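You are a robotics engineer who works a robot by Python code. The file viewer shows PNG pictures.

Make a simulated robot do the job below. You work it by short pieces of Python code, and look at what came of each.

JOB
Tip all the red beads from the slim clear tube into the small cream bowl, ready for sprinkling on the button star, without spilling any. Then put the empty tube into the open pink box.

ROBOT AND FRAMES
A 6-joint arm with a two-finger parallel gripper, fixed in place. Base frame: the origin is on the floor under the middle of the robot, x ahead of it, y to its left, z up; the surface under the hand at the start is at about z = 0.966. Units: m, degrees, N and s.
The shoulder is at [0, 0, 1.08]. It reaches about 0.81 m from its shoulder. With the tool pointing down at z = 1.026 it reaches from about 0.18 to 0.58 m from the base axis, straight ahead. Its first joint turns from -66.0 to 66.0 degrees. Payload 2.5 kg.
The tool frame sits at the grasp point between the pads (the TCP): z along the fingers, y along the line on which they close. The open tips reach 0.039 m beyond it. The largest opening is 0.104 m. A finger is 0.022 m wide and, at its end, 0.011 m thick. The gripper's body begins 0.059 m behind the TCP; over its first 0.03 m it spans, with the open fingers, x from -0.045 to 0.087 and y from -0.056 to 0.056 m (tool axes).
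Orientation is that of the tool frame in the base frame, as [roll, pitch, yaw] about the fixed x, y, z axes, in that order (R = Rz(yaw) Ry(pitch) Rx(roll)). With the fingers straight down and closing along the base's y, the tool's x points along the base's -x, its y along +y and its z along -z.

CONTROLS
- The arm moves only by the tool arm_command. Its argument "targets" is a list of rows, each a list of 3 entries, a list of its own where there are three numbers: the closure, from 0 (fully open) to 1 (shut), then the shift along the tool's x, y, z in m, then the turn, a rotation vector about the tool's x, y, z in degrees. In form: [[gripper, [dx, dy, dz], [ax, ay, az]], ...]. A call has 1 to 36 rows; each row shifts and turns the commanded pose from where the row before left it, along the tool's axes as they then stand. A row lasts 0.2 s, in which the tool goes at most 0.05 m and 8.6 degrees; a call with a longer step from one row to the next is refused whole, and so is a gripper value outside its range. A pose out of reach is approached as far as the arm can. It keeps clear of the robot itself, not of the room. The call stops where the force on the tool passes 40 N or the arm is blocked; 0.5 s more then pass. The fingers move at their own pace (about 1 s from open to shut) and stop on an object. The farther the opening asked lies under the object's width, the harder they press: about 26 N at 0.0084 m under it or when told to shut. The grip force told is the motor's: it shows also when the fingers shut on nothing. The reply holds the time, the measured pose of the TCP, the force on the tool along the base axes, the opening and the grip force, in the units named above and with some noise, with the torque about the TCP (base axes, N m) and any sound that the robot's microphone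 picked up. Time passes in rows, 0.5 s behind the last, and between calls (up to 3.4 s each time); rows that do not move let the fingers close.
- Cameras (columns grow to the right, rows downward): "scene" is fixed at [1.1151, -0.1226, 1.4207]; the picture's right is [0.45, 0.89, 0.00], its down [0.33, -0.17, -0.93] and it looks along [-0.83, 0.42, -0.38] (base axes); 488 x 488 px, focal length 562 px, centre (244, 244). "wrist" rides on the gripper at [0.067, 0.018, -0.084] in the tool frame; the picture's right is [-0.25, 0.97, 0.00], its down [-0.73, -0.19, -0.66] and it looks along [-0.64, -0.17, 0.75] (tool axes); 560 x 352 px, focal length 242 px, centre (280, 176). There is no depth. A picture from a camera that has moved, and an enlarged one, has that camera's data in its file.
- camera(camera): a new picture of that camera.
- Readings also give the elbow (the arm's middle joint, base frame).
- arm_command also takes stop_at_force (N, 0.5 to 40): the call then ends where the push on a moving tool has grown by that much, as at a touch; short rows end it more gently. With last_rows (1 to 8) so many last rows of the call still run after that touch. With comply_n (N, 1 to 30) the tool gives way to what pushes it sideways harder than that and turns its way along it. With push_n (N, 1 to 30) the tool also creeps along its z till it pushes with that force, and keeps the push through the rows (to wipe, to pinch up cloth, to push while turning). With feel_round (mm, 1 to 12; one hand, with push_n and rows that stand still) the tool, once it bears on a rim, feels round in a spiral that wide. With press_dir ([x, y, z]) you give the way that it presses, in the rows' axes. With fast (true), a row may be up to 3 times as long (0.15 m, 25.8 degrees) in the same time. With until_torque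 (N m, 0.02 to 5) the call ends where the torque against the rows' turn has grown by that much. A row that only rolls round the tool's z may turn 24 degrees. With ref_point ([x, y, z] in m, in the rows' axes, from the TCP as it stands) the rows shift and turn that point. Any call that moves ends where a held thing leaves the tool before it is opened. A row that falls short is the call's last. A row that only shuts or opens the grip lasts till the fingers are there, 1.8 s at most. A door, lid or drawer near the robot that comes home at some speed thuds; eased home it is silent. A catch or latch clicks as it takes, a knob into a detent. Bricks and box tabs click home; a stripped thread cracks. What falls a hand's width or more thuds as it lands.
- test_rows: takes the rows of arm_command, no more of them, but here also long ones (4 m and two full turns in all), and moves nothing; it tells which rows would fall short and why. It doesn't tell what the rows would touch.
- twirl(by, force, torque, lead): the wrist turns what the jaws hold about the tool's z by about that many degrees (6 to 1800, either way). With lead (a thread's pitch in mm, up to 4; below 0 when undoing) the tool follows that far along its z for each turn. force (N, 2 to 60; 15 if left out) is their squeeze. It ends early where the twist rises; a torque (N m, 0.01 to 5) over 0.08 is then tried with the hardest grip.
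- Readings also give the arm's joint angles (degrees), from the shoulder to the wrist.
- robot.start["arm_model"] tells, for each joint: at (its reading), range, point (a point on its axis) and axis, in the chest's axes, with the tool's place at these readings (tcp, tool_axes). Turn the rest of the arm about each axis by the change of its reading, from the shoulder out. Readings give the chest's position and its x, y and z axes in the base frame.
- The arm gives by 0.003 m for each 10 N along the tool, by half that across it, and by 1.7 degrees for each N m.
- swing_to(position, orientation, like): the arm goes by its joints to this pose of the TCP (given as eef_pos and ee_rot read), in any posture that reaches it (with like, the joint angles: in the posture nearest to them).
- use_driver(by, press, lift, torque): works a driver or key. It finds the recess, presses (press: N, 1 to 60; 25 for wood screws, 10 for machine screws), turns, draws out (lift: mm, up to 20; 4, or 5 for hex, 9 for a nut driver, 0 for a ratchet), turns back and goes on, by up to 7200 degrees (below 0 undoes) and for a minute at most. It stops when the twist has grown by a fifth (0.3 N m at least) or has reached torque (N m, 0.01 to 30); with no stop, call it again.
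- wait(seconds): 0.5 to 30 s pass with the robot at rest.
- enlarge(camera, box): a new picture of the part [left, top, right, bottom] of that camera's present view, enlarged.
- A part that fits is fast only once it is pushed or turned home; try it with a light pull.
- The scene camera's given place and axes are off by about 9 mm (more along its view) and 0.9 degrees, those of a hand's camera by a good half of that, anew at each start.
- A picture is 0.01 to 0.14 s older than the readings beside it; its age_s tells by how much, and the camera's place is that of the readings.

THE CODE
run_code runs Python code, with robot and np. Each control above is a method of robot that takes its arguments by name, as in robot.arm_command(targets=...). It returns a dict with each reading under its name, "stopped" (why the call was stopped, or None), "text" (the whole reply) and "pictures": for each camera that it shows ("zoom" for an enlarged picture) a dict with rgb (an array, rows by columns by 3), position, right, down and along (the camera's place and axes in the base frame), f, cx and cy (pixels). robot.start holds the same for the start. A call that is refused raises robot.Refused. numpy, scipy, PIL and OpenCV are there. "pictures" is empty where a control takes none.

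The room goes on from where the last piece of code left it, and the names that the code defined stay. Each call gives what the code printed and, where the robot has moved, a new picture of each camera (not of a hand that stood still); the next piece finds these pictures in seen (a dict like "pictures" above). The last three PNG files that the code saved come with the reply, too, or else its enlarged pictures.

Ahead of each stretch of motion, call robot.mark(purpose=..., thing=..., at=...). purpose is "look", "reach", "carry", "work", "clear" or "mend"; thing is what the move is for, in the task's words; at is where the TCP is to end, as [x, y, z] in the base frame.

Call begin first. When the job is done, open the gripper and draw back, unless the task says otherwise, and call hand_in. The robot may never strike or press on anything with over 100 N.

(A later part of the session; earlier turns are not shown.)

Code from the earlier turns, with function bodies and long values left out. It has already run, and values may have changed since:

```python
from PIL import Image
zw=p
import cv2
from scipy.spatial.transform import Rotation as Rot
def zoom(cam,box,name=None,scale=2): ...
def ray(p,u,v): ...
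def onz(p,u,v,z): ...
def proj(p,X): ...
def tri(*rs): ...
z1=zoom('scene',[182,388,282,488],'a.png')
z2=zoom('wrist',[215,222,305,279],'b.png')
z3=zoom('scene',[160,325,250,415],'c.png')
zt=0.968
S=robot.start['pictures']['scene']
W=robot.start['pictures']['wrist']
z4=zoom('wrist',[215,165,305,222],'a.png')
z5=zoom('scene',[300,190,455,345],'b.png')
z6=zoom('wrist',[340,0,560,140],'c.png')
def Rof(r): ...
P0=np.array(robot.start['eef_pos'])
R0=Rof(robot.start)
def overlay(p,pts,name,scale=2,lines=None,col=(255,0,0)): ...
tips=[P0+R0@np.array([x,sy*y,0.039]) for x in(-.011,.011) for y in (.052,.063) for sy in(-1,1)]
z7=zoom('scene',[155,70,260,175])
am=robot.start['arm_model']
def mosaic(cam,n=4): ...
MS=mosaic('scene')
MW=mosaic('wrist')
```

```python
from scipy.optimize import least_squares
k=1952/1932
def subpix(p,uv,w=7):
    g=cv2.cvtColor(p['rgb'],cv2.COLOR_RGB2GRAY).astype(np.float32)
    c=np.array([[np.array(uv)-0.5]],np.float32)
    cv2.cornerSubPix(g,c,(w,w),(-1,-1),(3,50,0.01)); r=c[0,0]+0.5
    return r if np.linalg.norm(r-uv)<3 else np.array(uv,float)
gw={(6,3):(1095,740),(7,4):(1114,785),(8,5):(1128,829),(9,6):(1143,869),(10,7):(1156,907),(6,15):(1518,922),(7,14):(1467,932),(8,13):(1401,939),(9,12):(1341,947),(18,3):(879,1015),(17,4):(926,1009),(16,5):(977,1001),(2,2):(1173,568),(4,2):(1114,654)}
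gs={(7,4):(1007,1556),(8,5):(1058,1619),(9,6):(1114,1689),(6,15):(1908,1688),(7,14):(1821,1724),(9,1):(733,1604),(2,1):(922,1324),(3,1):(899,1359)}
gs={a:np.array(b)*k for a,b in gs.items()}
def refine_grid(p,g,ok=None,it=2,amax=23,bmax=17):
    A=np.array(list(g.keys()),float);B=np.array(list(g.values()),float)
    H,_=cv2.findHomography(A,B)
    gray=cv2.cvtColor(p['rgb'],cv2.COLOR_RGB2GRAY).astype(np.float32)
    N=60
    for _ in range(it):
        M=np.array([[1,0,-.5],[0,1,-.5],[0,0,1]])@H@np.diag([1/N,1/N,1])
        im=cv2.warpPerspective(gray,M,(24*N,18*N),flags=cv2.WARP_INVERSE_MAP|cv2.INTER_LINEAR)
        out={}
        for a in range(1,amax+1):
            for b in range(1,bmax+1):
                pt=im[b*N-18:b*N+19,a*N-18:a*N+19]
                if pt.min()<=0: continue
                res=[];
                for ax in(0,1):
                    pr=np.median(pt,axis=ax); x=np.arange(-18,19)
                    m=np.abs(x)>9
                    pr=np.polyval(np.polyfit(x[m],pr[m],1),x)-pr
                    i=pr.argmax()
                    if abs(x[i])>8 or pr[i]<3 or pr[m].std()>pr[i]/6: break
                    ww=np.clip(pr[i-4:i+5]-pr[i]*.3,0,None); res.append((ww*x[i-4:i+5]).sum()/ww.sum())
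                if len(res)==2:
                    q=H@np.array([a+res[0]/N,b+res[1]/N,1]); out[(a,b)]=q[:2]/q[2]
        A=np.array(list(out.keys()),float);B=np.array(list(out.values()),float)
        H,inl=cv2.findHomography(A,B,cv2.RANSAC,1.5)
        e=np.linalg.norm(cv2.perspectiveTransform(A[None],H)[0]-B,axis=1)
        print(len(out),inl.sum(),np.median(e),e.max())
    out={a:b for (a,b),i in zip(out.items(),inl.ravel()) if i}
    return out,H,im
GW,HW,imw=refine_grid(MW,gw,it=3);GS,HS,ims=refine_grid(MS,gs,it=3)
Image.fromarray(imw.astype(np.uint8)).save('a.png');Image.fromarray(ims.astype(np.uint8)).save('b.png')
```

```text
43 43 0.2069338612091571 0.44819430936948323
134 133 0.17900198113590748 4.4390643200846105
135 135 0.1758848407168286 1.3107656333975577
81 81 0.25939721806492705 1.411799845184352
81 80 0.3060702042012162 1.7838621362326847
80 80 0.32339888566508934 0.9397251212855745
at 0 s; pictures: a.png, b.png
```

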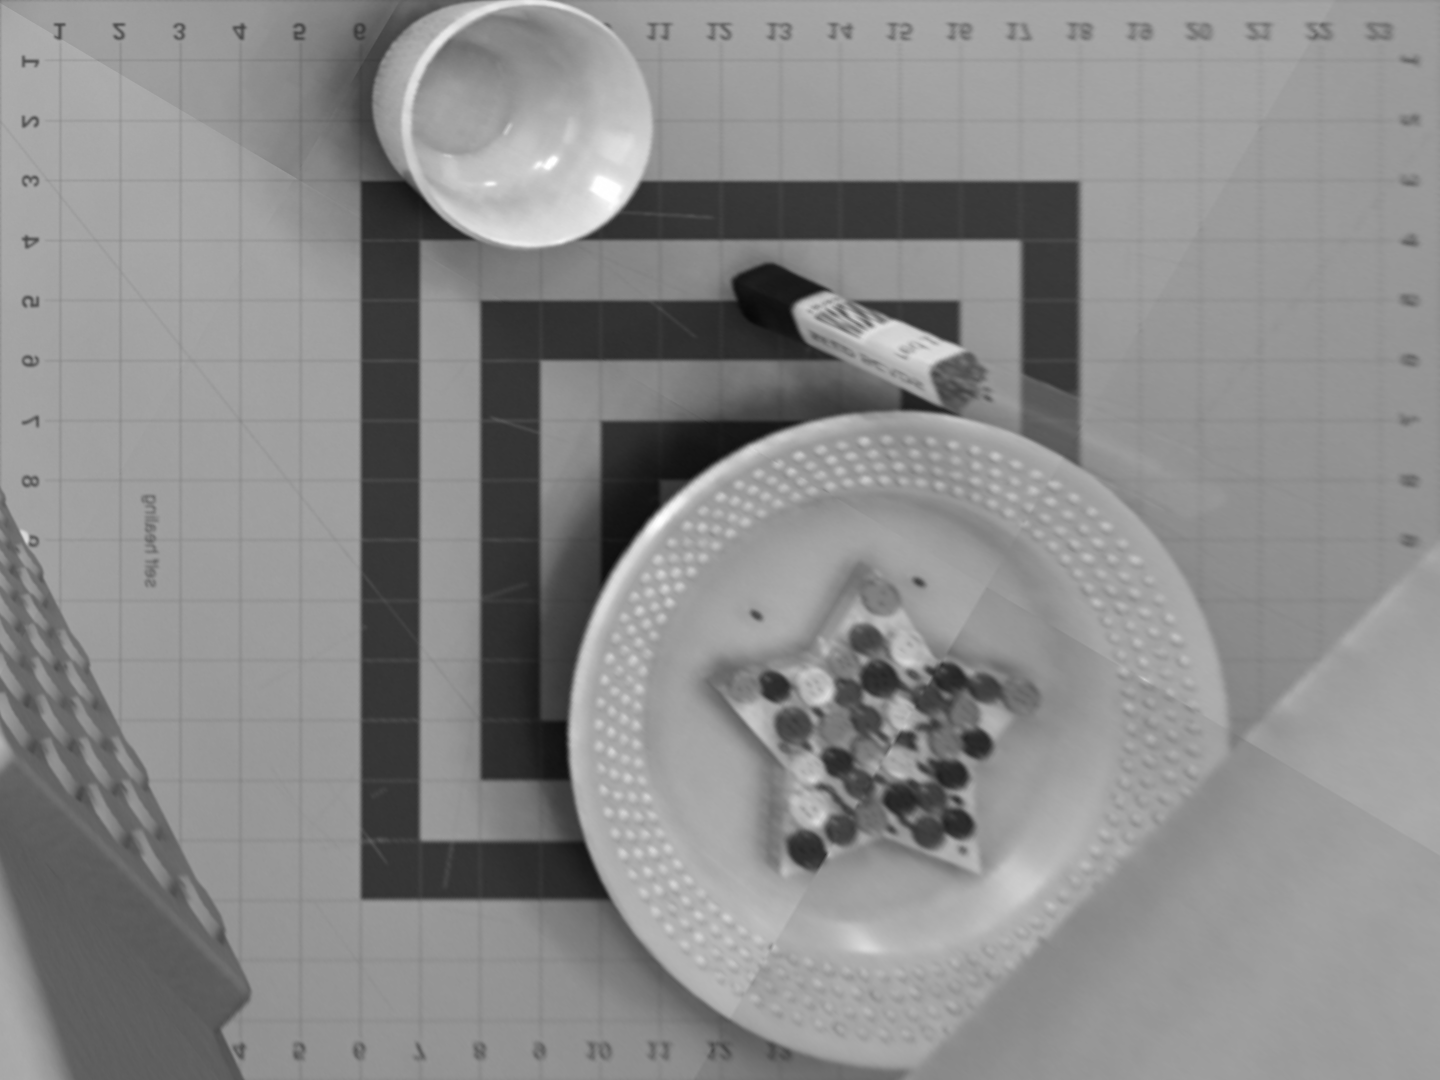

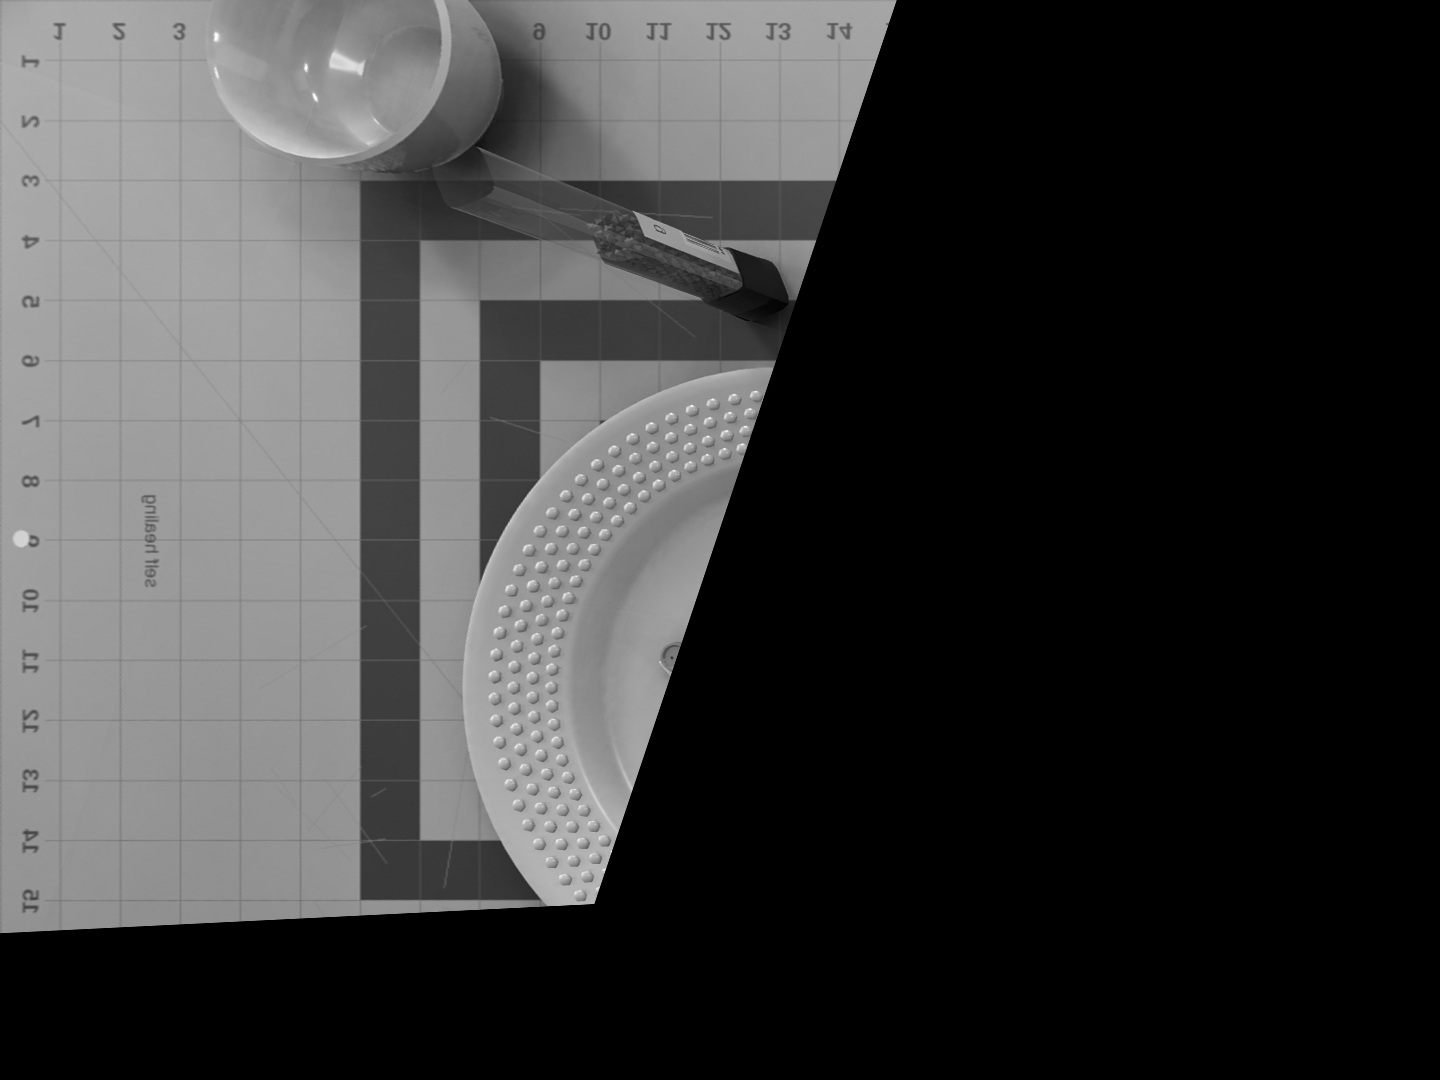

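```python
def camR(p):
    M=np.stack([p['right'],p['down'],p['along']],1); U,_,V=np.linalg.svd(M); return U@V
def mkcam(p,pos,R):
    q=dict(p);q['position']=pos;q['right'],q['down'],q['along']=R.T;return q
RS0=camR(S);PS0=np.array(S['position'])
RW0=R0.T@camR(W);PW0=R0.T@(np.array(W['position'])-P0)
print(PW0,RW0)
def rv(v): return Rot.from_rotvec(v).as_matrix()
views=[dict(P=P0,R=R0,p=MW,G=GW)]
# finger observations: (view idx or None, pic, kind, side, xs, uv)
fobs_s=[(0,z7,'tip',1,1,(757/2,739/2)),(0,z7,'tip',1,-1,(808/2,760/2)),(0,z7,'base',1,1,(752/2,349/2)),(0,z7,'base',1,-1,(806/2,364/2)),(0,z7,'tip',-1,-1,(249/2,830/2)),(0,z7,'base',-1,-1,(228/2,416/2))]
fobs_w=[('tip',-1,1,(686,547)),('tip',-1,-1,(757,657)),('tip',1,1,(1423,369)),('base',1,1,(1642,733)),('base',1,-1,(1620,902)),('base',-1,1,(426,951)),('base',-1,-1,(575,1057))]
names=['sp',3,'sr',3,'wp',3,'wr',3,'mat',6,'fin',5,'cap',2]
def unpack(x):
    d={};i=0
    for n,l in zip(names[::2],names[1::2]): d[n]=x[i:i+l];i+=l
    d['v']=x[i:].reshape(-1,6)
    return d
def matpt(d,ab):
    m=d['mat'];ab=np.array(ab,float).reshape(-1,2)*m[4:6]
    c,s_=np.cos(m[3]),np.sin(m[3])
    return np.stack([m[0]+c*ab[:,0]-s_*ab[:,1],m[1]+s_*ab[:,0]+c*ab[:,1],m[2]+0*ab[:,0]],1)
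def scam(p,d=None):
    d=d or CAL; return mkcam(p,PS0+d['sp'],RS0@rv(d['sr']))
def wcam(p,P,R,d=None):
    d=d or CAL; return mkcam(p,P+R@(PW0+d['wp']),R@RW0@rv(d['wr']))
def fpt(d,kind,side,xs):
    f=d['fin']
    return np.array([xs*f[0],side*f[4],f[1]]) if kind=='tip' else np.array([xs*f[2],side*f[4],f[3]])
def vpose(d,i):
    v=views[i];return v['P']+d['v'][i,:3],v['R']@rv(d['v'][i,3:])
def resid(x,verbose=False):
    d=unpack(x);r={}
    r['gs']=(proj(scam(MS,d),matpt(d,list(GS.keys())))-np.array(list(GS.values()))).ravel()/1.0
    for i,v in enumerate(views):
        P,R=vpose(d,i)
        if v['G']: r['gw%d'%i]=(proj(wcam(v['p'],P,R,d),matpt(d,list(v['G'].keys())))-np.array(list(v['G'].values()))).ravel()/1.0
    r['fs']=np.concatenate([proj(scam(p,d),vpose(d,i)[0]+vpose(d,i)[1]@fpt(d,kd,sd,xs))-uv for i,p,kd,sd,xs,uv in fobs_s])/1.0
    r['fw']=np.concatenate([proj(wcam(MW,np.zeros(3),np.eye(3),d),fpt(d,kd,sd,xs))-uv for kd,sd,xs,uv in fobs_w])/3.0
    ax=np.array(am['axis'][1])
    r['caps']=np.concatenate([proj(scam(MS,d),np.array([0,0,1.08])-ax*d['cap'][0])-np.array([175,827])*k,proj(scam(MS,d),np.array(am['point'][3])+[0,0,1.08]-ax*d['cap'][1])-np.array([238.5,137.5])*k])/2
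    r['pri']=np.concatenate([d['sp']/.01,d['sr']/.016,d['wp']/.006,d['wr']/.01,(d['fin']-[.011,.039,.011,-.03,.0521])/[.002,.001,.002,.02,.0007],[(d['mat'][2]-.968)/.003,(d['mat'][4]-d['mat'][5])/.0002],(d['cap']-.04)/.02])
    r['pv']=(d['v']/[.0005,.0005,.0005,.002,.002,.002]).ravel()
    if verbose:
        for a,b in r.items(): print(a,np.sqrt((b**2).mean()).round(2),b.round(1) if len(b)<30 else '')
    return np.concatenate(list(r.values()))
x0=np.concatenate([np.zeros(12),[.38,.19,.968,-.75,.0254,.0254],[.011,.039,.011,-.03,.052],[.04,.04],np.zeros(6)])
sol=least_squares(resid,x0,x_scale=0.001);CAL=unpack(sol.x);resid(sol.x,True);print(CAL)
print(unpack(np.sqrt(np.diag(np.linalg.inv(sol.jac.T@sol.jac)))))
zt=CAL['mat'][2]
for n,(u,v) in dict(l=(366,868),n=(495,956),r=(611,852)).items(): print('scene foot',n,onz(scam(z1),u/2,v/2,zt))
for n,(u,v) in dict(n=(526,110),l=(455,148),r=(587,148)).items(): print('wrist foot',n,onz(wcam(z2,*vpose(CAL,0)),u/2,v/2,zt))
```

```text
[ 0.0685  0.0168 -0.0833] [[-0.254  -0.7288 -0.6359]
 [ 0.9672 -0.1895 -0.1691]
 [ 0.0028 -0.658   0.753 ]]
gs 0.27 
gw0 0.19 
fs 0.45 [ 0.4 -0.7  0.2  0.4 -0.2 -0.5 -0.9  0.4  0.2  0.2 -0.1  0.4]
fw 0.84 [ 0.4  0.3 -0.1 -0.2 -0.3 -0.3 -0.1 -0.1  0.4  0.8  1.4 -1.6 -1.6  1.2]
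caps 0.38 [ 0.1  0.2 -0.1 -0.7]
pri 0.73 [ 0.9 -1.7  0.9 -0.5 -0.8  0.3 -0.2  1.8 -0.   0.7  0.   0.1 -0.3 -0.5
 -0.2 -0.   0.9  0.5  0.   0.1 -0.3]
pv 0.48 [-0.   0.1  0.2  1.   0.5 -0.2]
{'sp': array([ 0.009 , -0.0174,  0.0093]), 'sr': array([-0.0073, -0.0122,  0.0048]), 'wp': array([-0.0015,  0.0111, -0.0003]), 'wr': array([0.0068, 0.0002, 0.0008]), 'mat': array([ 0.3891,  0.1901,  0.9696, -0.7897,  0.0253,  0.0253]), 'fin': array([ 0.0104,  0.0385,  0.0105, -0.0307,  0.0527]), 'cap': array([0.0411, 0.0338]), 'v': array([[-0.    ,  0.    ,  0.0001,  0.002 ,  0.0009, -0.0003]])}
{'sp': array([0.0037, 0.0033, 0.0011]), 'sr': array([0.0009, 0.0033, 0.0013]), 'wp': array([0.0004, 0.0004, 0.0007]), 'wr': array([0.0018, 0.0025, 0.0021]), 'mat': array([0.0007, 0.0006, 0.0015, 0.0034, 0.0001, 0.0001]), 'fin': array([0.0003, 0.0007, 0.0002, 0.0007, 0.0003]), 'cap': array([0.0024, 0.002 ]), 'v': array([[0.0005, 0.0005, 0.0005, 0.0014, 0.0018, 0.002 ]])}
scene foot l [0.6963 0.0367 0.9696]
scene foot n [0.7139 0.0441 0.9696]
scene foot r [0.7064 0.0618 0.9696]
wrist foot n [0.6899 0.054  0.9696]
wrist foot l [0.6984 0.0359 0.9696]
wrist foot r [0.7052 0.0621 0.9696]
at 0 s; pictures: none, as the robot has not moved
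```

```python
V0=vpose(CAL,0)
def circfit(obs,x0):
    def f(x):
        return np.array([np.linalg.norm(onz(p,u,v,x[2])[:2]-x[:2])-x[3] for p,pts in obs for u,v in pts])
    s=least_squares(f,x0,x_scale=.001);return s.x,np.abs(s.fun).max()
bs=np.array([(104,465),(120,392),(200,312),(350,240),(520,216),(700,240),(830,300),(895,390),(900,440),(850,555),(700,645),(470,679),(300,660),(180,600)])/2
bw=np.array([(119,410),(150,335),(250,260),(390,226),(520,245),(640,305),(700,380),(716,460),(680,550),(560,620),(440,639),(280,608),(160,520)])/2
BOWL,e=circfit([(scam(z3),bs),(wcam(z4,*V0),bw)],[.55,.09,1.0,.045]);print('bowl rim',BOWL,e)
fs=np.array([(322,620),(370,555),(450,525),(520,517),(620,528),(690,572),(708,610)])/2
fw=np.array([(297,305),(315,365),(380,408),(455,420),(540,395),(574,350),(575,310)])/2
print('bowl floor',circfit([(scam(z3),fs),(wcam(z4,*V0),fw)],[.55,.09,.98,.02]))
ps=np.array([(1027,1925),(1100,1828),(1250,1738),(1460,1700),(1700,1735),(1900,1840)])*k
pw=np.array([(1032,1050),(1070,990),(1150,952),(1250,942),(1350,967),(1413,1035),(1385,1095),(1070,1108)])
PLATE,e=circfit([(scam(MS),ps),(wcam(MW,*V0),pw)],[.82,.15,.99,.13]);print('plate',PLATE,e)
ds=np.array([(593,1105),(650,1050),(770,1029),(880,1052),(920,1097),(860,1150),(740,1170),(630,1150)])*k
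dw=np.array([(719,40),(745,175),(840,298),(990,348),(1120,292),(1202,110)])
DISH,e=circfit([(scam(MS),ds),(wcam(MW,*V0),dw)],[.28,.18,.99,.07]);print('dish',DISH,e)
# tube model
def tube_res(x):
    c=x[:2];a=x[2];r=[]
    def cor(i,h,z): 
        t=a+np.pi/4+i*np.pi/2; return np.array([c[0]+h*np.cos(t),c[1]+h*np.sin(t),z])
    for i,uv in {2:(366,868),3:(495,956),0:(611,852)}.items(): r+=list(proj(scam(z1),cor(i,x[3],zt))-np.array(uv)/2)
    for i,uv in {1:(526,110),2:(455,148),0:(587,148)}.items(): r+=list(proj(wcam(z2,*V0),cor(i,x[3],zt))-np.array(uv)/2)
    for i,uv in {2:(366,98),3:(475,157),0:(577,85),1:(472,27)}.items(): r+=list(proj(scam(z1),cor(i,x[4],x[5]))-np.array(uv)/2)
    return np.array(r)
s=least_squares(tube_res,[.702,.049,.4,.013,.011,1.06],x_scale=.001);TUBE=s.x;print('tube',s.x,np.degrees(s.x[2]),s.fun.round(1))
def zat(p,u,v,xy):
    o,d=ray(p,u,v);t=(np.array(xy)-o[:2])@d[:2]/(d[:2]@d[:2]);return o+t*d
print('bead top',zat(scam(z1),478/2,450/2,TUBE[:2]),'foot top',zat(scam(z1),486/2,730/2,TUBE[:2]))
print('box near-left top',tri(ray(scam(z5),79/2,396/2),ray(wcam(z6,*V0),432/2,282/2)))
print('box near-right top',tri(ray(scam(z5),873/2,497/2),ray(wcam(z6,*V0),912/2,686/2)))
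print('box near-left bottom',tri(ray(scam(z5),71/2,580/2),ray(wcam(z6,*V0),336/2,226/2)))
zb=tri(ray(scam(z5),873/2,497/2),ray(wcam(z6,*V0),912/2,686/2))[0][2]
BOX=np.array([onz(scam(z5),u/2,v/2,zb) for u,v in[(79,396),(873,497),(895,281),(197,206)]]);print(BOX,BOX.mean(0),np.linalg.norm(BOX-np.roll(BOX,1,0),axis=1))
print('glue',onz(wcam(MW,*V0),570,1125,.967),'brush',onz(wcam(MW,*V0),648,965,.967))
```

```text
bowl rim [0.5479 0.0853 1.0054 0.0479] 0.0010418049688479536
bowl floor (array([0.5477, 0.0854, 0.977 , 0.0237]), np.float64(0.0006229072506786469))
plate [0.8417 0.1471 0.9897 0.1313] 0.003508062742395568
dish [0.2649 0.173  0.9922 0.0732] 0.0021792954435502776
tube [0.7015 0.0492 0.3962 0.0134 0.0108 1.0727] 22.70165703833684 [ 0.5  0.1  0.2 -0.   0.1  0.9  0.2 -1.4  0.5 -3.2  0.1  2.2  0.6 -0.8
  1.   0.8 -0.2  0.4 -2.4 -0.4]
bead top [0.7014 0.049  1.0264] foot top [0.7015 0.0492 0.9881]
box near-left top (array([0.3424, 0.3787, 1.0274]), [0.00018991437673127496, 0.00018991437673143678])
box near-right top (array([0.4964, 0.5302, 1.0266]), [0.00024087060619852916, 0.00024087060619830576])
box near-left bottom (array([0.343 , 0.3784, 0.9693]), [0.00043952981561512164, 0.0004395298156151349])
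[[0.3409 0.3795 1.0266]
 [0.4962 0.5306 1.0266]
 [0.3809 0.6506 1.0266]
 [0.2261 0.4986 1.0266]] [0.361  0.5148 1.0266] [0.1655 0.2166 0.1664 0.2169]
glue [ 0.8537 -0.3892  0.967 ] brush [ 0.6726 -0.204   0.967 ]
at 0 s; pictures: none, as the robot has not moved
```

```python
AX=np.array(am['axis']);PT=np.array(am['point']);Q0=np.array(am['at']);RNG=np.array(am['range'])
TA=np.array(am['tool_axes']).T;U,_,V=np.linalg.svd(TA);TA=U@V
IDX=[0,1,3,4,5,6]
def fk(q,allp=False):
    R=np.eye(3);t=np.zeros(3);pts=[]
    for i in IDX:
        pts.append(R@PT[i]+t+[0,0,1.08])
        Ri=rv(AX[i]/np.linalg.norm(AX[i])*np.radians(q[i]-Q0[i]))
        t=t+R@(PT[i]-Ri@PT[i]);R=R@Ri
    P=R@np.array(am['tcp'])+t+[0,0,1.08]
    return (P,R@TA,np.array(pts)) if allp else (P,R@TA)
def ik(P,R,q0,bounded=False):
    def f(x):
        q=np.zeros(7);q[IDX]=x;p,r=fk(q)
        return np.concatenate([(p-P)*5,Rot.from_matrix(r@R.T).as_rotvec()])
    s=least_squares(f,np.array(q0,float)[IDX],method='lm')
    q=np.zeros(7);q[IDX]=s.x;return q,np.linalg.norm(s.fun)
def allik(P,R):
    out=[]
    for a in(-120,0,120):
        for b in(-80,80):
            for c in(-120,0,120):
                q,e=ik(P,R,[-np.degrees(np.arctan2(P[1],P[0])),50,0,70,a,b,c]);q=(q+180)%360-180
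                if e<1e-4 and not any(np.abs(q-o).max()<1 for o in out) and q[3]>2: out.append(q)
    return out
def Rgrasp(yaw,th):
    y,t=np.radians([yaw,th]);z=np.array([np.cos(y)*np.cos(t),np.sin(y)*np.cos(t),-np.sin(t)])
    x=np.array([np.cos(y)*np.sin(t),np.sin(y)*np.sin(t),np.cos(t)]);return np.stack([x,np.cross(z,x),z],1)
def Rz(a): return rv([0,0,np.radians(a)])
def tilt(head,phi):
    h=np.radians(head);return rv(np.array([-np.sin(h),np.cos(h),0])*np.radians(phi))
np.set_printoptions(precision=3,suppress=True,linewidth=150)
for th in(5,10,20):
    Rg=Rgrasp(22.7,th);G=np.array([.7015,.0492,1.02]);Pg=G-0.028*Rg[:,2]
    print('th',th)
    for q in allik(Pg,Rg):
        print(' grasp',q.round(0))
        mouth=Rg.T@(np.array([.7015,.0492,1.0727])-Pg)
        for yaw in(0,20):
            qq=q.copy()
            for f,phi,M in[(0,0,[.70,.049,1.11]),(.3,20,[.65,.05,1.11]),(.6,40,[.59,.06,1.09]),(1,60,[.55,.07,1.06]),(1,80,[.545,.072,1.035]),(1,100,[.545,.072,1.02]),(1,120,[.545,.075,1.012]),(1,140,[.545,.08,1.01])]:
                R=Rz(yaw*f)@tilt(67.7,phi)@Rg;P=np.array(M)-R@mouth
                qq,e=ik(P,R,qq);print('   ',yaw,phi,qq.round(0),round(e,4),P,R[:,2])
```

```text
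rasp [  5.  58.   0.  83. 128.  60.   6.]
    0 0 [  5.  53.   0.  84. 127.  56.  10.] 0.0 [0.674 0.038 1.06 ] [ 0.919  0.384 -0.087]
    0 20 [  6.  40.   0.  98. 125.  41.   5.] 0.0 [0.618 0.024 1.07 ] [ 0.892  0.318 -0.323]
    0 40 [  2.  28.   0. 110. 137.  24. -10.] 0.0 [0.554 0.024 1.064] [ 0.835  0.18  -0.52 ]
    0 60 [ -5.  23.   0. 115. 208.  10. -83.] 0.0 [0.511 0.028 1.052] [ 0.757 -0.011 -0.654]
    0 80 [ -12.   26.    0.  110.  275.   26. -166.] 0.0 [0.507 0.031 1.046] [ 0.666 -0.234 -0.709]
    0 100 [ -19.   31.    0.  101.  279.   49. -192.] 0.0 [0.509 0.037 1.048] [ 0.573 -0.46  -0.679]
    0 120 [ -25.   38.    0.   91.  273.   72. -212.] 0.0 [0.514 0.051 1.054] [ 0.489 -0.663 -0.566]
    0 140 [ -29.   48.    0.   79.  262.   93. -233.] 0.0 [0.52  0.072 1.061] [ 0.426 -0.818 -0.386]
    20 0 [  5.  53.   0.  84. 127.  56.  10.] 0.0 [0.674 0.038 1.06 ] [ 0.919  0.384 -0.087]
    20 20 [  8.  41.   0.  94. 111.  45.  12.] 0.0 [0.621 0.021 1.07 ] [ 0.854  0.409 -0.323]
    20 40 [  8.  31.   0. 104. 100.  33.  10.] 0.0 [0.562 0.017 1.064] [ 0.78  0.35 -0.52]
    20 60 [  5.  27.   0. 109.  92.  21.   7.] 0.0 [0.528 0.017 1.052] [ 0.715  0.248 -0.654]
    20 80 [ -3.  26.   0. 110.  88.  -2.  14.] 0.0 [0.523 0.02  1.046] [ 0.705  0.008 -0.709]
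    20 100 [-11.  27.   0. 108. 101. -25.   4.] 0.0 [0.523 0.027 1.048] [ 0.695 -0.236 -0.679]
    20 120 [-20.  32.   0. 104. 106. -48.   3.] 0.0 [0.524 0.042 1.054] [ 0.687 -0.456 -0.566]
    20 140 [-27.  38.   0.  99. 111. -70.   2.] 0.0 [0.525 0.064 1.061] [ 0.68  -0.623 -0.386]
th 10
 grasp [   5.   56.    0.   83.  -27.  -52. -140.]
    0 0 [   5.   51.    0.   83.  -31.  -48. -137.] 0.0 [0.675 0.038 1.062] [ 0.909  0.38  -0.174]
    0 20 [   4.   38.    0.   96.  -42.  -32. -150.] 0.0 [0.619 0.025 1.072] [ 0.87   0.286 -0.401]
    0 40 [   0.   28.    0.  108.  -35.  -14. -178.] 0.0 [0.555 0.025 1.066] [ 0.804  0.126 -0.581]
    0 60 [  -7.   24.    0.  112. -100.   12. -133.] 0.0 [0.513 0.03  1.053] [ 0.719 -0.081 -0.69 ]
    0 80 [ -14.   27.    0.  106.  -80.   33. -174.] 0.0 [0.508 0.033 1.046] [ 0.625 -0.311 -0.716]
    0 100 [ -21.   33.    0.   98.  -82.   56. -195.] 0.0 [0.51  0.039 1.048] [ 0.534 -0.534 -0.656]
    0 120 [ -26.   42.    0.   87.  -90.   79. -214.] 0.0 [0.515 0.053 1.053] [ 0.455 -0.726 -0.516]
    0 140 [ -30.   51.    0.   76. -103.  100. -235.] 0.0 [0.521 0.073 1.059] [ 0.4   -0.861 -0.315]
    20 0 [   5.   51.    0.   83.  -31.  -48. -137.] 0.0 [0.675 0.038 1.062] [ 0.909  0.38  -0.174]
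    20 20 [   7.   40.    0.   92.  -55.  -37. -139.] 0.0 [0.622 0.022 1.072] [ 0.835  0.376 -0.401]
    20 40 [   6.   30.    0.  103.  -73.  -25. -146.] 0.0 [0.563 0.019 1.066] [ 0.761  0.291 -0.581]
    20 60 [   2.   26.    0.  108.  -90.  -13. -152.] 0.0 [0.528 0.02  1.053] [ 0.704  0.17  -0.69 ]
    20 80 [  -6.   26.    0.  109.  -80.   10. -182.] 0.0 [0.523 0.022 1.046] [ 0.694 -0.078 -0.716]
    20 100 [ -14.   29.    0.  106.  -93.   33. -190.] 0.0 [0.524 0.029 1.048] [ 0.684 -0.32  -0.656]
    20 120 [ -22.   34.    0.  103. -102.   56. -202.] 0.0 [0.524 0.044 1.053] [ 0.676 -0.526 -0.516]
    20 140 [ -28.   41.    0.   98. -112.   77. -217.] 0.0 [0.525 0.065 1.059] [ 0.67  -0.672 -0.315]
 grasp [  5.  56.   0.  83. 126.  52.  12.]
    0 0 [  5.  51.   0.  83. 124.  48.  17.] 0.0 [0.675 0.038 1.062] [ 0.909  0.38  -0.174]
    0 20 [  5.  38.   0.  96. 122.  32.  14.] 0.0 [0.619 0.025 1.072] [ 0.87   0.286 -0.401]
    0 40 [  0.  28.   0. 108. 138.  14.  -5.] 0.0 [0.555 0.025 1.066] [ 0.804  0.126 -0.581]
    0 60 [ -7.  24.   0. 112.  86. -12.  52.] 0.0 [0.513 0.03  1.053] [ 0.719 -0.081 -0.69 ]
    0 80 [-14.  27.   0. 106. 117. -33.  23.] 0.0 [0.508 0.033 1.046] [ 0.625 -0.311 -0.716]
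    0 100 [-21.  33.   0.  97. 128. -56.  15.] 0.0 [0.51  0.039 1.048] [ 0.534 -0.534 -0.656]
    0 120 [-26.  42.   0.  87. 134. -79.  11.] 0.0 [0.515 0.053 1.053] [ 0.455 -0.726 -0.516]
    0 140 [ -30.   51.    0.   76.  138. -100.    6.] 0.0 [0.521 0.073 1.059] [ 0.4   -0.861 -0.315]
    20 0 [  5.  51.   0.  83. 124.  48.  17.] 0.0 [0.675 0.038 1.062] [ 0.909  0.38  -0.174]
    20 20 [  7.  40.   0.  92. 106.  37.  22.] 0.0 [0.622 0.022 1.072] [ 0.835  0.376 -0.401]
    20 40 [  6.  30.   0. 103.  94.  25.  22.] 0.0 [0.563 0.019 1.066] [ 0.761  0.291 -0.581]
    20 60 [  2.  26.   0. 108.  83.  13.  21.] 0.0 [0.528 0.02  1.053] [ 0.704  0.17  -0.69 ]
    20 80 [ -6.  26.   0. 109. 105. -10.   3.] 0.0 [0.523 0.022 1.046] [ 0.694 -0.078 -0.716]
    20 100 [-14.  29.   0. 106. 104. -33.   7.] 0.0 [0.524 0.029 1.048] [ 0.684 -0.32  -0.656]
    20 120 [-22.  34.   0. 102. 108. -56.   7.] 0.0 [0.524 0.044 1.053] [ 0.676 -0.526 -0.516]
    20 140 [-28.  41.   0.  98. 112. -77.   6.] 0.0 [0.525 0.065 1.059] [ 0.67  -0.672 -0.315]
th 20
 grasp [   4.   52.    0.   79.  -45.  -36. -130.]
    0 0 [   4.   48.    0.   79.  -53.  -34. -123.] 0.0 [0.676 0.039 1.067] [ 0.867  0.363 -0.342]
    0 20 [   2.   37.    0.   90.  -79.  -17. -120.] 0.0 [0.621 0.027 1.076] [ 0.807  0.217 -0.549]
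    0 40 [  -4.   28.    0.  101.  -20.    6. -201.] 0.0 [0.557 0.028 1.069] [ 0.724  0.015 -0.689]
    0 60 [ -12.   26.    0.  105.  -67.   27. -172.] 0.0 [0.515 0.034 1.055] [ 0.628 -0.219 -0.746]
    0 80 [ -18.   32.    0.   98.  -75.   50. -185.] 0.0 [0.51  0.037 1.046] [ 0.531 -0.457 -0.714]
    0 100 [ -23.   39.    0.   89.  -85.   72. -201.] 0.0 [0.513 0.043 1.046] [ 0.443 -0.671 -0.595]
    0 120 [ -28.   49.    0.   79.  -97.   93. -220.] 0.0 [0.517 0.056 1.05 ] [ 0.376 -0.834 -0.404]
    0 140 [ -31.   58.    0.   69. -113.  113. -241.] 0.0 [0.523 0.075 1.055] [ 0.338 -0.926 -0.165]
    20 0 [   4.   48.    0.   79.  -53.  -34. -123.] 0.0 [0.676 0.039 1.067] [ 0.867  0.363 -0.342]
    20 20 [   5.   38.    0.   87.  -86.  -25. -112.] 0.0 [0.623 0.024 1.076] [ 0.78   0.301 -0.549]
    20 40 [   2.   29.    0.   98. -120.  -15. -101.] 0.0 [0.564 0.022 1.069] [ 0.705  0.166 -0.689]
    20 60 [  -3.   26.    0.  105. -190.   -9.  -51.] 0.0 [0.53  0.024 1.055] [ 0.665  0.009 -0.746]
    20 80 [ -11.   28.    0.  105. -245.  -27.    6.] 0.0 [0.525 0.027 1.046] [ 0.655 -0.248 -0.714]
    20 100 [ -19.   33.    0.  102. -249.  -49.   13.] 0.0 [0.525 0.034 1.046] [ 0.646 -0.479 -0.595]
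    20 120 [ -25.   40.    0.   98. -247.  -70.   14.] 0.0 [0.525 0.048 1.05 ] [ 0.639 -0.655 -0.404]
    20 140 [ -30.   48.    0.   93. -245.  -91.   15.] 0.0 [0.526 0.067 1.055] [ 0.635 -0.755 -0.165]
 grasp [  4.  52.   0.  79. 116.  36.  31.]
    0 0 [  4.  48.   0.  79. 110.  34.  40.] 0.0 [0.676 0.039 1.067] [ 0.867  0.363 -0.342]
    0 20 [ 2. 37.  0. 90. 93. 17. 52.] 0.0 [0.621 0.027 1.076] [ 0.807  0.217 -0.549]
    0 40 [ -4.  28.   0. 101. 163.  -6. -18.] 0.0 [0.557 0.028 1.069] [ 0.724  0.015 -0.689]
    0 60 [-12.  26.   0. 105. 127. -27.  22.] 0.0 [0.515 0.034 1.055] [ 0.628 -0.219 -0.746]
    0 80 [-18.  32.   0.  98. 131. -50.  21.] 0.0 [0.51  0.037 1.046] [ 0.531 -0.457 -0.714]
    0 100 [-23.  39.   0.  89. 135. -72.  19.] 0.0 [0.513 0.043 1.046] [ 0.443 -0.671 -0.595]
    0 120 [-28.  49.   0.  79. 139. -93.  16.] 0.0 [0.517 0.056 1.05 ] [ 0.376 -0.834 -0.404]
    0 140 [ -31.   58.    0.   69.  141. -113.   13.] 0.0 [0.523 0.075 1.055] [ 0.338 -0.926 -0.165]
    20 0 [  4.  48.   0.  79. 110.  34.  40.] 0.0 [0.676 0.039 1.067] [ 0.867  0.363 -0.342]
    20 20 [ 5. 38.  0. 87. 81. 25. 55.] 0.0 [0.623 0.024 1.076] [ 0.78   0.301 -0.549]
    20 40 [ 2. 29.  0. 98. 52. 15. 72.] 0.0 [0.564 0.022 1.069] [ 0.705  0.166 -0.689]
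    20 60 [ -3.  26.   0. 105. -14.   9. 124.] 0.0 [0.53  0.024 1.055] [ 0.665  0.009 -0.746]
    20 80 [-11.  28.   0. 105. -79.  27. 172.] 0.0 [0.525 0.027 1.046] [ 0.655 -0.248 -0.714]
    20 100 [-19.  33.   0. 102. -95.  49. 167.] 0.0 [0.525 0.034 1.046] [ 0.646 -0.479 -0.595]
    20 120 [ -25.   40.    0.   98. -106.   70.  156.] 0.0 [0.525 0.048 1.05 ] [ 0.639 -0.655 -0.404]
    20 140 [ -30.   48.    0.   93. -119.   91.  141.] 0.0 [0.526 0.067 1.055] [ 0.635 -0.755 -0.165]
at 0 s; pictures: none, as the robot has not moved
```

```python
TH=8
Rg=Rgrasp(22.7,TH);G=np.array([.7015,.0492,1.018]);Pg=G-0.026*Rg[:,2]
qg=[q for q in allik(Pg,Rg) if q[5]>0][0];print(qg)
mouth=Rg.T@(np.array([.7015,.0492,1.0727])-Pg)
for head,yaw in[(-22.3,0),(-22.3,-25),(-22.3,-45),(22.7,-60),(22.7,-90)]:
    qq=qg.copy();print(head,yaw)
    for f,phi,M in[(0,0,[.70,.049,1.11]),(.3,20,[.65,.06,1.11]),(.6,40,[.59,.08,1.09]),(1,60,[.545,.095,1.06]),(1,80,[.542,.095,1.035]),(1,100,[.542,.095,1.02]),(1,120,[.542,.095,1.012]),(1,140,[.545,.09,1.01]),(1,160,[.545,.09,1.01])]:
        R=Rz(yaw*f)@tilt(head,phi)@Rg;P=np.array(M)-R@mouth
        qq,e=ik(P,R,qq);print('   ',phi,qq.round(0),round(e,4),P,R[:,2])
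def slerp(Ra,Rb,t): return Ra@rv(Rot.from_matrix(Ra.T@Rb).as_rotvec()*t)
print('angle',np.degrees(np.linalg.norm(Rot.from_matrix(R0.T@Rg).as_rotvec())))
Ppre=Pg-0.06*Rg[:,2]+[0,0,.02]
qq=Q0.copy()
for t in np.linspace(0,1,13):
    qq,e=ik(P0+(Ppre-P0)*t,slerp(R0,Rg,t),qq);print(round(t,2),qq.round(0),round(e,4),slerp(R0,Rg,t)[:,2])
```

```text
[  4.748  56.976   0.     82.14  126.892  54.993   9.716]
-22.3 0
    0 [  5.  52.   0.  83. 125.  51.  14.] 0.0 [0.676 0.039 1.059] [ 0.914  0.382 -0.139]
    20 [  4.  39.   0.  96. 113.  40.  44.] 0.0 [0.611 0.056 1.068] [ 0.83   0.416 -0.37 ]
    40 [  3.  30.   0. 105.  89.  36.  81.] 0.0 [0.54  0.081 1.063] [ 0.679  0.478 -0.557]
    60 [  3.  28.   0. 107.  62.  43. 114.] 0.0 [0.489 0.098 1.05 ] [ 0.478  0.561 -0.676]
    80 [  5.  34.   0.  95.  40.  63. 137.] 0.0 [0.486 0.098 1.044] [ 0.251  0.654 -0.714]
    100 [  7.  43.   0.  78.  26.  87. 149.] 0.0 [0.491 0.096 1.047] [ 0.026  0.746 -0.665]
    120 [  9.  55.   0.  59.  15. 114. 156.] 0.0 [0.503 0.091 1.053] [-0.17   0.826 -0.537]
    140 [ 10.  73.   0.  25.   1. 151. 159.] 0.0 [0.521 0.08  1.061] [-0.313  0.885 -0.343]
    160 [ 11.  85.   0.  11.  -2. 172. 164.] 0.1013 [0.538 0.073 1.064] [-0.387  0.916 -0.109]
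-22.3 -25
    0 [  5.  52.   0.  83. 125.  51.  14.] 0.0 [0.676 0.039 1.059] [ 0.914  0.382 -0.139]
    20 [  0.  38.   0.  99. 133.  34.  34.] 0.0 [0.611 0.061 1.068] [ 0.878  0.304 -0.37 ]
    40 [ -5.  28.   0. 110. 130.  20.  63.] 0.0 [0.542 0.094 1.063] [ 0.78   0.286 -0.557]
    60 [ -9.  24.   0. 114. 105.  14. 113.] 0.0 [0.495 0.122 1.05 ] [ 0.67   0.306 -0.676]
    80 [ -3.  27.   0. 107.  64.  33. 153.] 0.0 [0.492 0.122 1.044] [ 0.504  0.486 -0.714]
    100 [  3.  33.   0.  97.  51.  56. 164.] 0.0 [0.497 0.117 1.047] [ 0.339  0.665 -0.665]
    120 [  8.  41.   0.  87.  44.  79. 170.] 0.0 [0.505 0.108 1.053] [ 0.195  0.821 -0.537]
    140 [ 12.  51.   0.  74.  39. 100. 175.] 0.0 [0.519 0.092 1.061] [ 0.09   0.935 -0.343]
    160 [ 14.  61.   0.  64.  38. 118. 180.] 0.0 [0.531 0.078 1.064] [ 0.036  0.993 -0.109]
-22.3 -45
    0 [  5.  52.   0.  83. 125.  51.  14.] 0.0 [0.676 0.039 1.059] [ 0.914  0.382 -0.139]
    20 [ -3.  37.   0. 100. 151.  31.  22.] 0.0 [0.611 0.065 1.068] [ 0.905  0.211 -0.37 ]
    40 [-12.  28.   0. 109. 189.  16.  18.] 0.0 [0.546 0.104 1.063] [ 0.822  0.118 -0.557]
    60 [-19.  26.   0. 110. 255.  13. -15.] 0.0 [0.508 0.137 1.05 ] [ 0.735  0.058 -0.676]
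    80 [-12.  26.   0. 109. 265. -10.  -5.] 0.0 [0.505 0.137 1.044] [ 0.64   0.284 -0.714]
    100 [ -4.  29.   0. 106. 270. -33.  10.] 0.0 [0.507 0.131 1.047] [ 0.546  0.509 -0.665]
    120 [  4.  34.   0. 102. 279. -55.  24.] 0.0 [0.512 0.12  1.053] [ 0.464  0.704 -0.537]
    140 [ 10.  41.   0.  95. 288. -77.  39.] 0.0 [0.521 0.1   1.061] [ 0.404  0.848 -0.343]
    160 [ 14.  49.   0.  91. 301. -96.  55.] 0.0 [0.528 0.083 1.064] [ 0.374  0.921 -0.109]
22.7 -60
    0 [  5.  52.   0.  83. 125.  51.  14.] 0.0 [0.676 0.039 1.059] [ 0.914  0.382 -0.139]
    20 [ -6.  35.   0.  98. 178.  18.  -7.] 0.0 [0.608 0.057 1.071] [ 0.88   0.072 -0.469]
    40 [-17.  29.   0.  96. 137. -30.  79.] 0.0 [0.539 0.092 1.067] [ 0.651 -0.154 -0.743]
    60 [-22.  35.   0.  78. 176. -67.  88.] 0.0 [0.5   0.13  1.057] [ 0.298 -0.227 -0.927]
    80 [-15.  42.   0.  63. 204. -87.  78.] 0.0 [0.498 0.128 1.051] [ 0.028 -0.021 -0.999]
    100 [  -9.   57.    0.   35.  237. -125.   90.] 0.0 [0.506 0.123 1.054] [-0.246  0.187 -0.951]
    120 [  -3.   71.    0.   11.  299. -180.  141.] 0.1318 [0.517 0.114 1.06 ] [-0.49   0.373 -0.788]
    140 [   3.   71.    0.   20.  314. -180.  143.] 0.3296 [0.535 0.098 1.066] [-0.675  0.514 -0.53 ]
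    160 [   6.   75.    0.   25.  332. -180.  150.] 0.5012 [0.55  0.086 1.067] [-0.778  0.593 -0.208]
22.7 -90
    0 [  5.  52.   0.  83. 125.  51.  14.] 0.0 [0.676 0.039 1.059] [ 0.914  0.382 -0.139]
    20 [-10.  36.   0.  97. 218.  22. -40.] 0.0 [0.608 0.063 1.071] [ 0.88  -0.066 -0.469]
    40 [ -23.   36.    0.   84.  296.   52. -108.] 0.0 [0.545 0.107 1.067] [ 0.572 -0.348 -0.743]
    60 [ -24.   50.    0.   51.  308.   97. -114.] 0.0 [0.523 0.148 1.057] [ 0.145 -0.346 -0.927]
    80 [ -16.   50.    0.   49.  328.   97. -126.] 0.0 [0.521 0.146 1.051] [ 0.013 -0.032 -0.999]
    100 [  -8.   54.    0.   41.  343.  108. -140.] 0.0 [0.524 0.137 1.054] [-0.119  0.285 -0.951]
    120 [  -1.   64.    0.   26.  349.  130. -155.] 0.0 [0.53  0.124 1.06 ] [-0.238  0.568 -0.788]
    140 [   6.   76.    0.   11.  354.  150. -165.] 0.0596 [0.54  0.102 1.066] [-0.327  0.782 -0.53 ]
    160 [  10.   82.    0.   11.  365.  159. -170.] 0.1229 [0.548 0.084 1.067] [-0.377  0.902 -0.208]
angle 162.86145584893438
0.0 [-35.  11.   0.  70. -41. 121.  -6.] 0.0 [-0.     0.003 -1.   ]
0.08 [-26.  11.   0.  75. -27. 110.   1.] 0.0 [-0.017  0.159 -0.987]
0.17 [-18.  12.   0.  80. -14. 101.   6.] 0.0 [-0.006  0.311 -0.951]
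0.25 [-10.  13.   0.  84.  -1.  92.   9.] 0.0 [ 0.033  0.451 -0.892]
0.33 [-4. 15.  0. 88. 12. 85. 11.] 0.0 [ 0.097  0.571 -0.815]
0.42 [ 2. 18.  0. 92. 25. 79. 11.] 0.0 [ 0.183  0.665 -0.724]
0.5 [ 6. 21.  0. 95. 38. 73. 11.] 0.0 [ 0.286  0.728 -0.623]
0.58 [ 9. 25.  0. 98. 52. 69.  9.] 0.0 [ 0.4    0.755 -0.52 ]
0.67 [ 11.  29.   0. 100.  66.  66.   7.] 0.0 [ 0.519  0.746 -0.418]
0.75 [ 11.  33.   0. 101.  80.  65.   5.] 0.0 [ 0.636  0.701 -0.324]
0.83 [ 11.  38.   0. 102.  95.  64.   4.] 0.0 [ 0.745  0.622 -0.244]
0.92 [ 10.  43.   0. 101. 109.  63.   3.] 0.0 [ 0.839  0.513 -0.181]
1.0 [  8.  47.   0.  98. 124.  62.   5.] 0.0 [ 0.914  0.382 -0.139]
at 0 s; pictures: none, as the robot has not moved
```

```python
def rows_from(P,R,poses,g):
    rows=[]
    for i,(p,r) in enumerate(poses):
        gi=g[i] if hasattr(g,'__len__') else g
        rows.append([float(gi),[float(a) for a in R.T@(p-P)],[float(a) for a in np.degrees(Rot.from_matrix(R.T@r).as_rotvec())]]);P,R=p,r
    return rows
def rowstats(rows): return len(rows),max(np.linalg.norm(r[1]) for r in rows),max(np.linalg.norm(r[2]) for r in rows)
def ease(n,a=.25,b=.25):
    t=(np.arange(n)+.5)/n;v=np.ones(n)
    if a: v*=np.sin(np.clip(t/a,0,1)*np.pi/2)
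    if b: v*=np.sin(np.clip((1-t)/b,0,1)*np.pi/2)
    return np.cumsum(v)/v.sum()
def bez(pts,t):
    pts=[np.array(p,float) for p in pts]
    while len(pts)>1: pts=[a+(b-a)*t for a,b in zip(pts,pts[1:])]
    return pts[0]
def Rpour(phi,spin,toolhead,Rg_=None):
    R=tilt(22.7+90-spin,phi)@(Rg if Rg_ is None else Rg_)
    return Rz(toolhead-np.degrees(np.arctan2(R[1,2],R[0,2])))@R
a_t=Rg.T@np.array([0,0,1.])
for spin,hd in[(40,30),(40,38)]:
    qq=qg.copy();print(spin,hd)
    for f,phi,M in[(0,0,[.70,.049,1.11]),(.3,20,[.65,.06,1.11]),(.6,40,[.59,.07,1.09]),(1,60,[.555,.075,1.06]),(1,80,[.552,.075,1.035]),(1,100,[.553,.075,1.02]),(1,120,[.555,.078,1.012]),(1,140,[.555,.08,1.01]),(1,150,[.555,.08,1.01])]:
        R=Rpour(phi,spin,22.7+(hd-22.7)*f);P=np.array(M)-R@mouth
        qq,e=ik(P,R,qq);a=R@a_t;print('   ',phi,qq.round(0),round(e,4),P,R[:,2],round(np.degrees(np.arctan2(a[1],a[0]))))
Ppre=Pg-0.06*Rg[:,2]+[0,0,.008]
ts=ease(27,.25,.3)
poses=[(bez([P0,P0+[.12,-.08,-.04],Ppre-.07*Rg[:,2]+[0,0,.045],Ppre],t),slerp(R0,Rg,t)) for t in ts]
rows=rows_from(P0,R0,poses,list(np.clip(ts*1.0,0,1)*0+0.5));print(rowstats(rows))
qq=Q0.copy()
for p,r in poses[::2]:
    qq,e=ik(p,r,qq);print(p,qq.round(0))
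print(robot.test_rows(targets=rows)['text'])
```

```text
40 30
    0 [  5.  52.   0.  83. 125.  51.  14.] 0.0 [0.676 0.039 1.059] [ 0.914  0.382 -0.139] -29
    20 [  6.  41.   0.  93. 112.  41.  13.] 0.0 [0.624 0.031 1.068] [ 0.85   0.394 -0.348] 79
    40 [  8.  33.   0. 102.  96.  35.   9.] 0.0 [0.57  0.025 1.062] [ 0.763  0.39  -0.516] 89
    60 [  9.  32.   0. 101.  78.  34.   1.] 0.0 [0.55  0.019 1.049] [ 0.679  0.392 -0.621] 105
    80 [  8.  35.   0.  97.  70.  33. -16.] 0.0 [0.563 0.019 1.042] [ 0.657  0.38  -0.651] 122
    100 [  7.  36.   0.  96.  79.  33. -49.] 0.0 [0.575 0.029 1.045] [ 0.691  0.399 -0.603] 138
    120 [  7.  36.   0. 101.  99.  39. -93.] 0.0 [0.576 0.043 1.052] [ 0.759  0.438 -0.482] 150
    140 [   7.   37.    0.  108.  114.   54. -135.] 0.0 [0.566 0.054 1.06 ] [ 0.825  0.477 -0.303] 157
    150 [   7.   38.    0.  112.  117.   65. -153.] 0.0 [0.559 0.058 1.063] [ 0.849  0.49  -0.198] 159
40 38
    0 [  5.  52.   0.  83. 125.  51.  14.] 0.0 [0.676 0.039 1.059] [ 0.914  0.382 -0.139] -29
    20 [  7.  42.   0.  92. 106.  43.  16.] 0.0 [0.626 0.03  1.068] [ 0.833  0.43  -0.348] 81
    40 [10. 35.  0. 98. 86. 40. 12.] 0.0 [0.574 0.023 1.062] [ 0.727  0.452 -0.516] 94
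    60 [11. 35.  0. 95. 66. 43.  2.] 0.0 [0.558 0.019 1.049] [ 0.618  0.483 -0.621] 113
    80 [ 10.  38.   0.  90.  60.  42. -17.] 0.0 [0.571 0.022 1.042] [ 0.598  0.467 -0.651] 130
    100 [  9.  39.   0.  90.  67.  42. -48.] 0.0 [0.581 0.032 1.045] [ 0.629  0.491 -0.603] 146
    120 [  9.  39.   0.  95.  84.  46. -88.] 0.0 [0.581 0.046 1.052] [ 0.691  0.54  -0.482] 158
    140 [   9.   39.    0.  103.   99.   59. -129.] 0.0 [0.569 0.056 1.06 ] [ 0.751  0.587 -0.303] 165
    150 [  10.   40.    0.  106.  103.   68. -147.] 0.0 [0.562 0.058 1.063] [ 0.772  0.604 -0.198] 167
(27, np.float64(0.024403843557220296), np.float64(7.532253222503349))
[0.292 0.206 1.254] [-35.  11.   0.  71. -41. 121.  -6.]
[0.307 0.196 1.248] [-30.  11.   0.  72. -34. 116.  -3.]
[0.334 0.176 1.237] [-21.  12.   0.  75. -22. 108.   1.]
[0.368 0.151 1.22 ] [-11.  13.   0.  79.  -8. 100.   4.]
[0.404 0.125 1.2  ] [-2. 16.  0. 82.  5. 93.  6.]
[0.439 0.099 1.178] [ 5. 20.  0. 85. 18. 86.  7.]
[0.473 0.075 1.155] [10. 25.  0. 88. 32. 80.  8.]
[0.506 0.053 1.131] [14. 30.  0. 90. 46. 75.  8.]
[0.537 0.035 1.108] [16. 35.  0. 92. 61. 71.  8.]
[0.565 0.022 1.086] [16. 40.  0. 94. 77. 68.  7.]
[0.59  0.014 1.065] [14. 44.  0. 96. 94. 66.  5.]
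[0.609 0.013 1.05 ] [ 12.  46.   0.  97. 109.  64.   4.]
[0.619 0.015 1.041] [  9.  48.   0.  98. 120.  64.   3.]
[0.623 0.016 1.038] [  8.  49.   0.  98. 124.  64.   3.]
every row is in reach
at 0 s; pictures: scene, wrist
```

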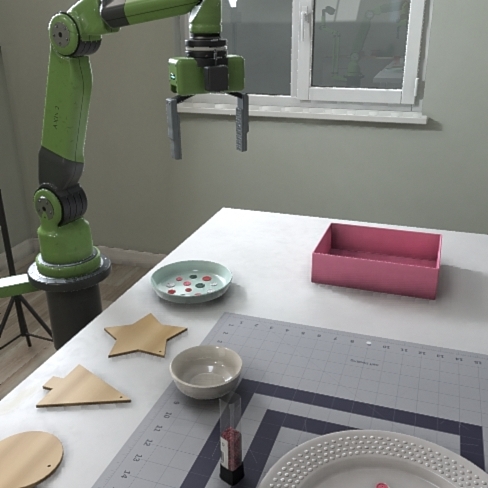

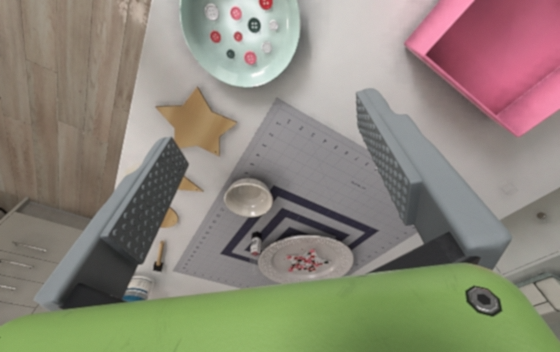

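```python
def boxpts(lo,hi,st=.005):
    ax=[np.linspace(a,b,max(2,int(np.ceil((b-a)/st))+1)) for a,b in zip(lo,hi)]
    g=np.stack(np.meshgrid(*ax,indexing='ij'),-1).reshape(-1,3)
    m=(np.isclose(g,lo)|np.isclose(g,hi)).any(1);return g[m]
def hand(op,tip=.045):
    h=op/2
    return dict(fing=np.vstack([boxpts([-.011,h,-.045],[.011,h+.016,tip]),boxpts([-.011,-h-.016,-.045],[.011,-h,tip])]),
      body=np.vstack([boxpts([-.026,-.06,-.125],[.026,.06,-.059]),boxpts([-.046,-.02,-.125],[0,.02,-.059]),boxpts([-.04,-.04,-.25],[.04,.04,-.125],.01)]),
      cam=boxpts([.02,-.056,-.12],[.095,.056,-.059]))
def d_bowl(X):
    r=np.linalg.norm(X[:,:2]-BOWL[:2],axis=1);z=X[:,2]
    t=np.linspace(0,np.pi/2,20);prof=np.vstack([np.c_[np.linspace(0,.022,10),np.full(10,.9755)],np.c_[.022+(BOWL[3]-.0015-.022)*np.sin(t),BOWL[2]-.001-(BOWL[2]-.001-.9755)*np.cos(t)]])
    return np.sqrt(((np.c_[r,z][:,None]-prof[None])**2).sum(-1)).min()-.0015
def d_cyl(X,c,r,z):
    return np.hypot(np.clip(np.linalg.norm(X[:,:2]-c[:2],axis=1)-r,0,None),np.clip(X[:,2]-z,0,None)).min()
def clear(poses,parts,tube=True):
    out={}
    for i,(p,r) in enumerate(poses):
        for n,pts in parts.items():
            X=pts@r.T+p
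            ds=dict(table=X[:,2].min()-.97,bowl=d_bowl(X),plate=d_cyl(X,PLATE,PLATE[3],PLATE[2]))
            if tube: ds['tube']=d_cyl(X,TUBE,.012,1.073)
            for o,d in ds.items():
                if d<out.get((n,o),(9,))[0]: out[(n,o)]=(round(float(d),4),i)
    return {a:b for a,b in out.items() if b[0]<.05}
c=clear(poses,hand(.055));print(c)
def brief(r): print({k_:r.get(k_) for k_ in('stopped','time_s','eef_pos','ee_rot','contact_force','opening','grip_force','joint angles')}, [l for l in r['text'].split('\n') if 'sound' in l.lower() or 'heard' in l.lower()])
if min(v[0] for v in c.values())>.015:
    robot.mark(purpose='reach',thing='slim clear tube',at=[float(a) for a in Pg])
    r=robot.arm_command(targets=rows);print(r['text']);CP,CR=poses[-1]
    print(np.array(r['eef_pos'])-CP,np.degrees(Rot.from_matrix(CR.T@Rof(r)).as_rotvec()))
```

```text
{('fing', 'bowl'): (0.0249, 26), ('fing', 'tube'): (0.0358, 26), ('body', 'table'): (0.0306, 26), ('body', 'bowl'): (0.0145, 26)}
at 0 s; pictures: none, as the robot has not moved
```

```python
print(clear([(Ppre+(Pg-Ppre)*t,Rg) for t in np.linspace(0,1,9)],hand(.055)))
robot.mark(purpose='reach',thing='slim clear tube',at=[float(a) for a in Pg])
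r=robot.arm_command(targets=rows);print(r['text']);CP,CR=poses[-1]
np.set_printoptions(precision=4)
print(np.array(r['eef_pos'])-CP,np.degrees(Rot.from_matrix(CR.T@Rof(r)).as_rotvec()))
```

```text
{('fing', 'table'): (0.0345, 8), ('fing', 'bowl'): (0.0212, 4), ('fing', 'plate'): (0.0237, 8), ('fing', 'tube'): (0.0155, 8), ('body', 'table'): (0.0143, 8), ('body', 'bowl'): (0.0002, 8), ('cam', 'bowl'): (0.0453, 8)}
time_s: 5.8
eef_pos: [0.6226, 0.0153, 1.0387]
ee_rot: [178.3, -82.2, 24.4]
contact_force: [-0.1, -0.1, -0.9]
wrist_torque: [0.0, -0.02, -0.02]
opening: 0.0516
grip_force: 0.1
joint angles: [8.4, 48.7, 0.0, 97.9, 123.8, 63.8, 2.9]
elbow: [0.2646, -0.0384, 1.2775]
joints allow a turn about the tool's z of: [170.0, -170.0]
chest position: [-0.0001, 0.0005, 1.0802]
chest axes: [[1.0, 0.0, 0.0], [0.0, 1.0, 0.0], [0.0, 0.0, 1.0]]
[-0.0003 -0.001   0.0007] [-0.0161  0.2034 -0.2307]
at 6 s; pictures: scene, wrist
```

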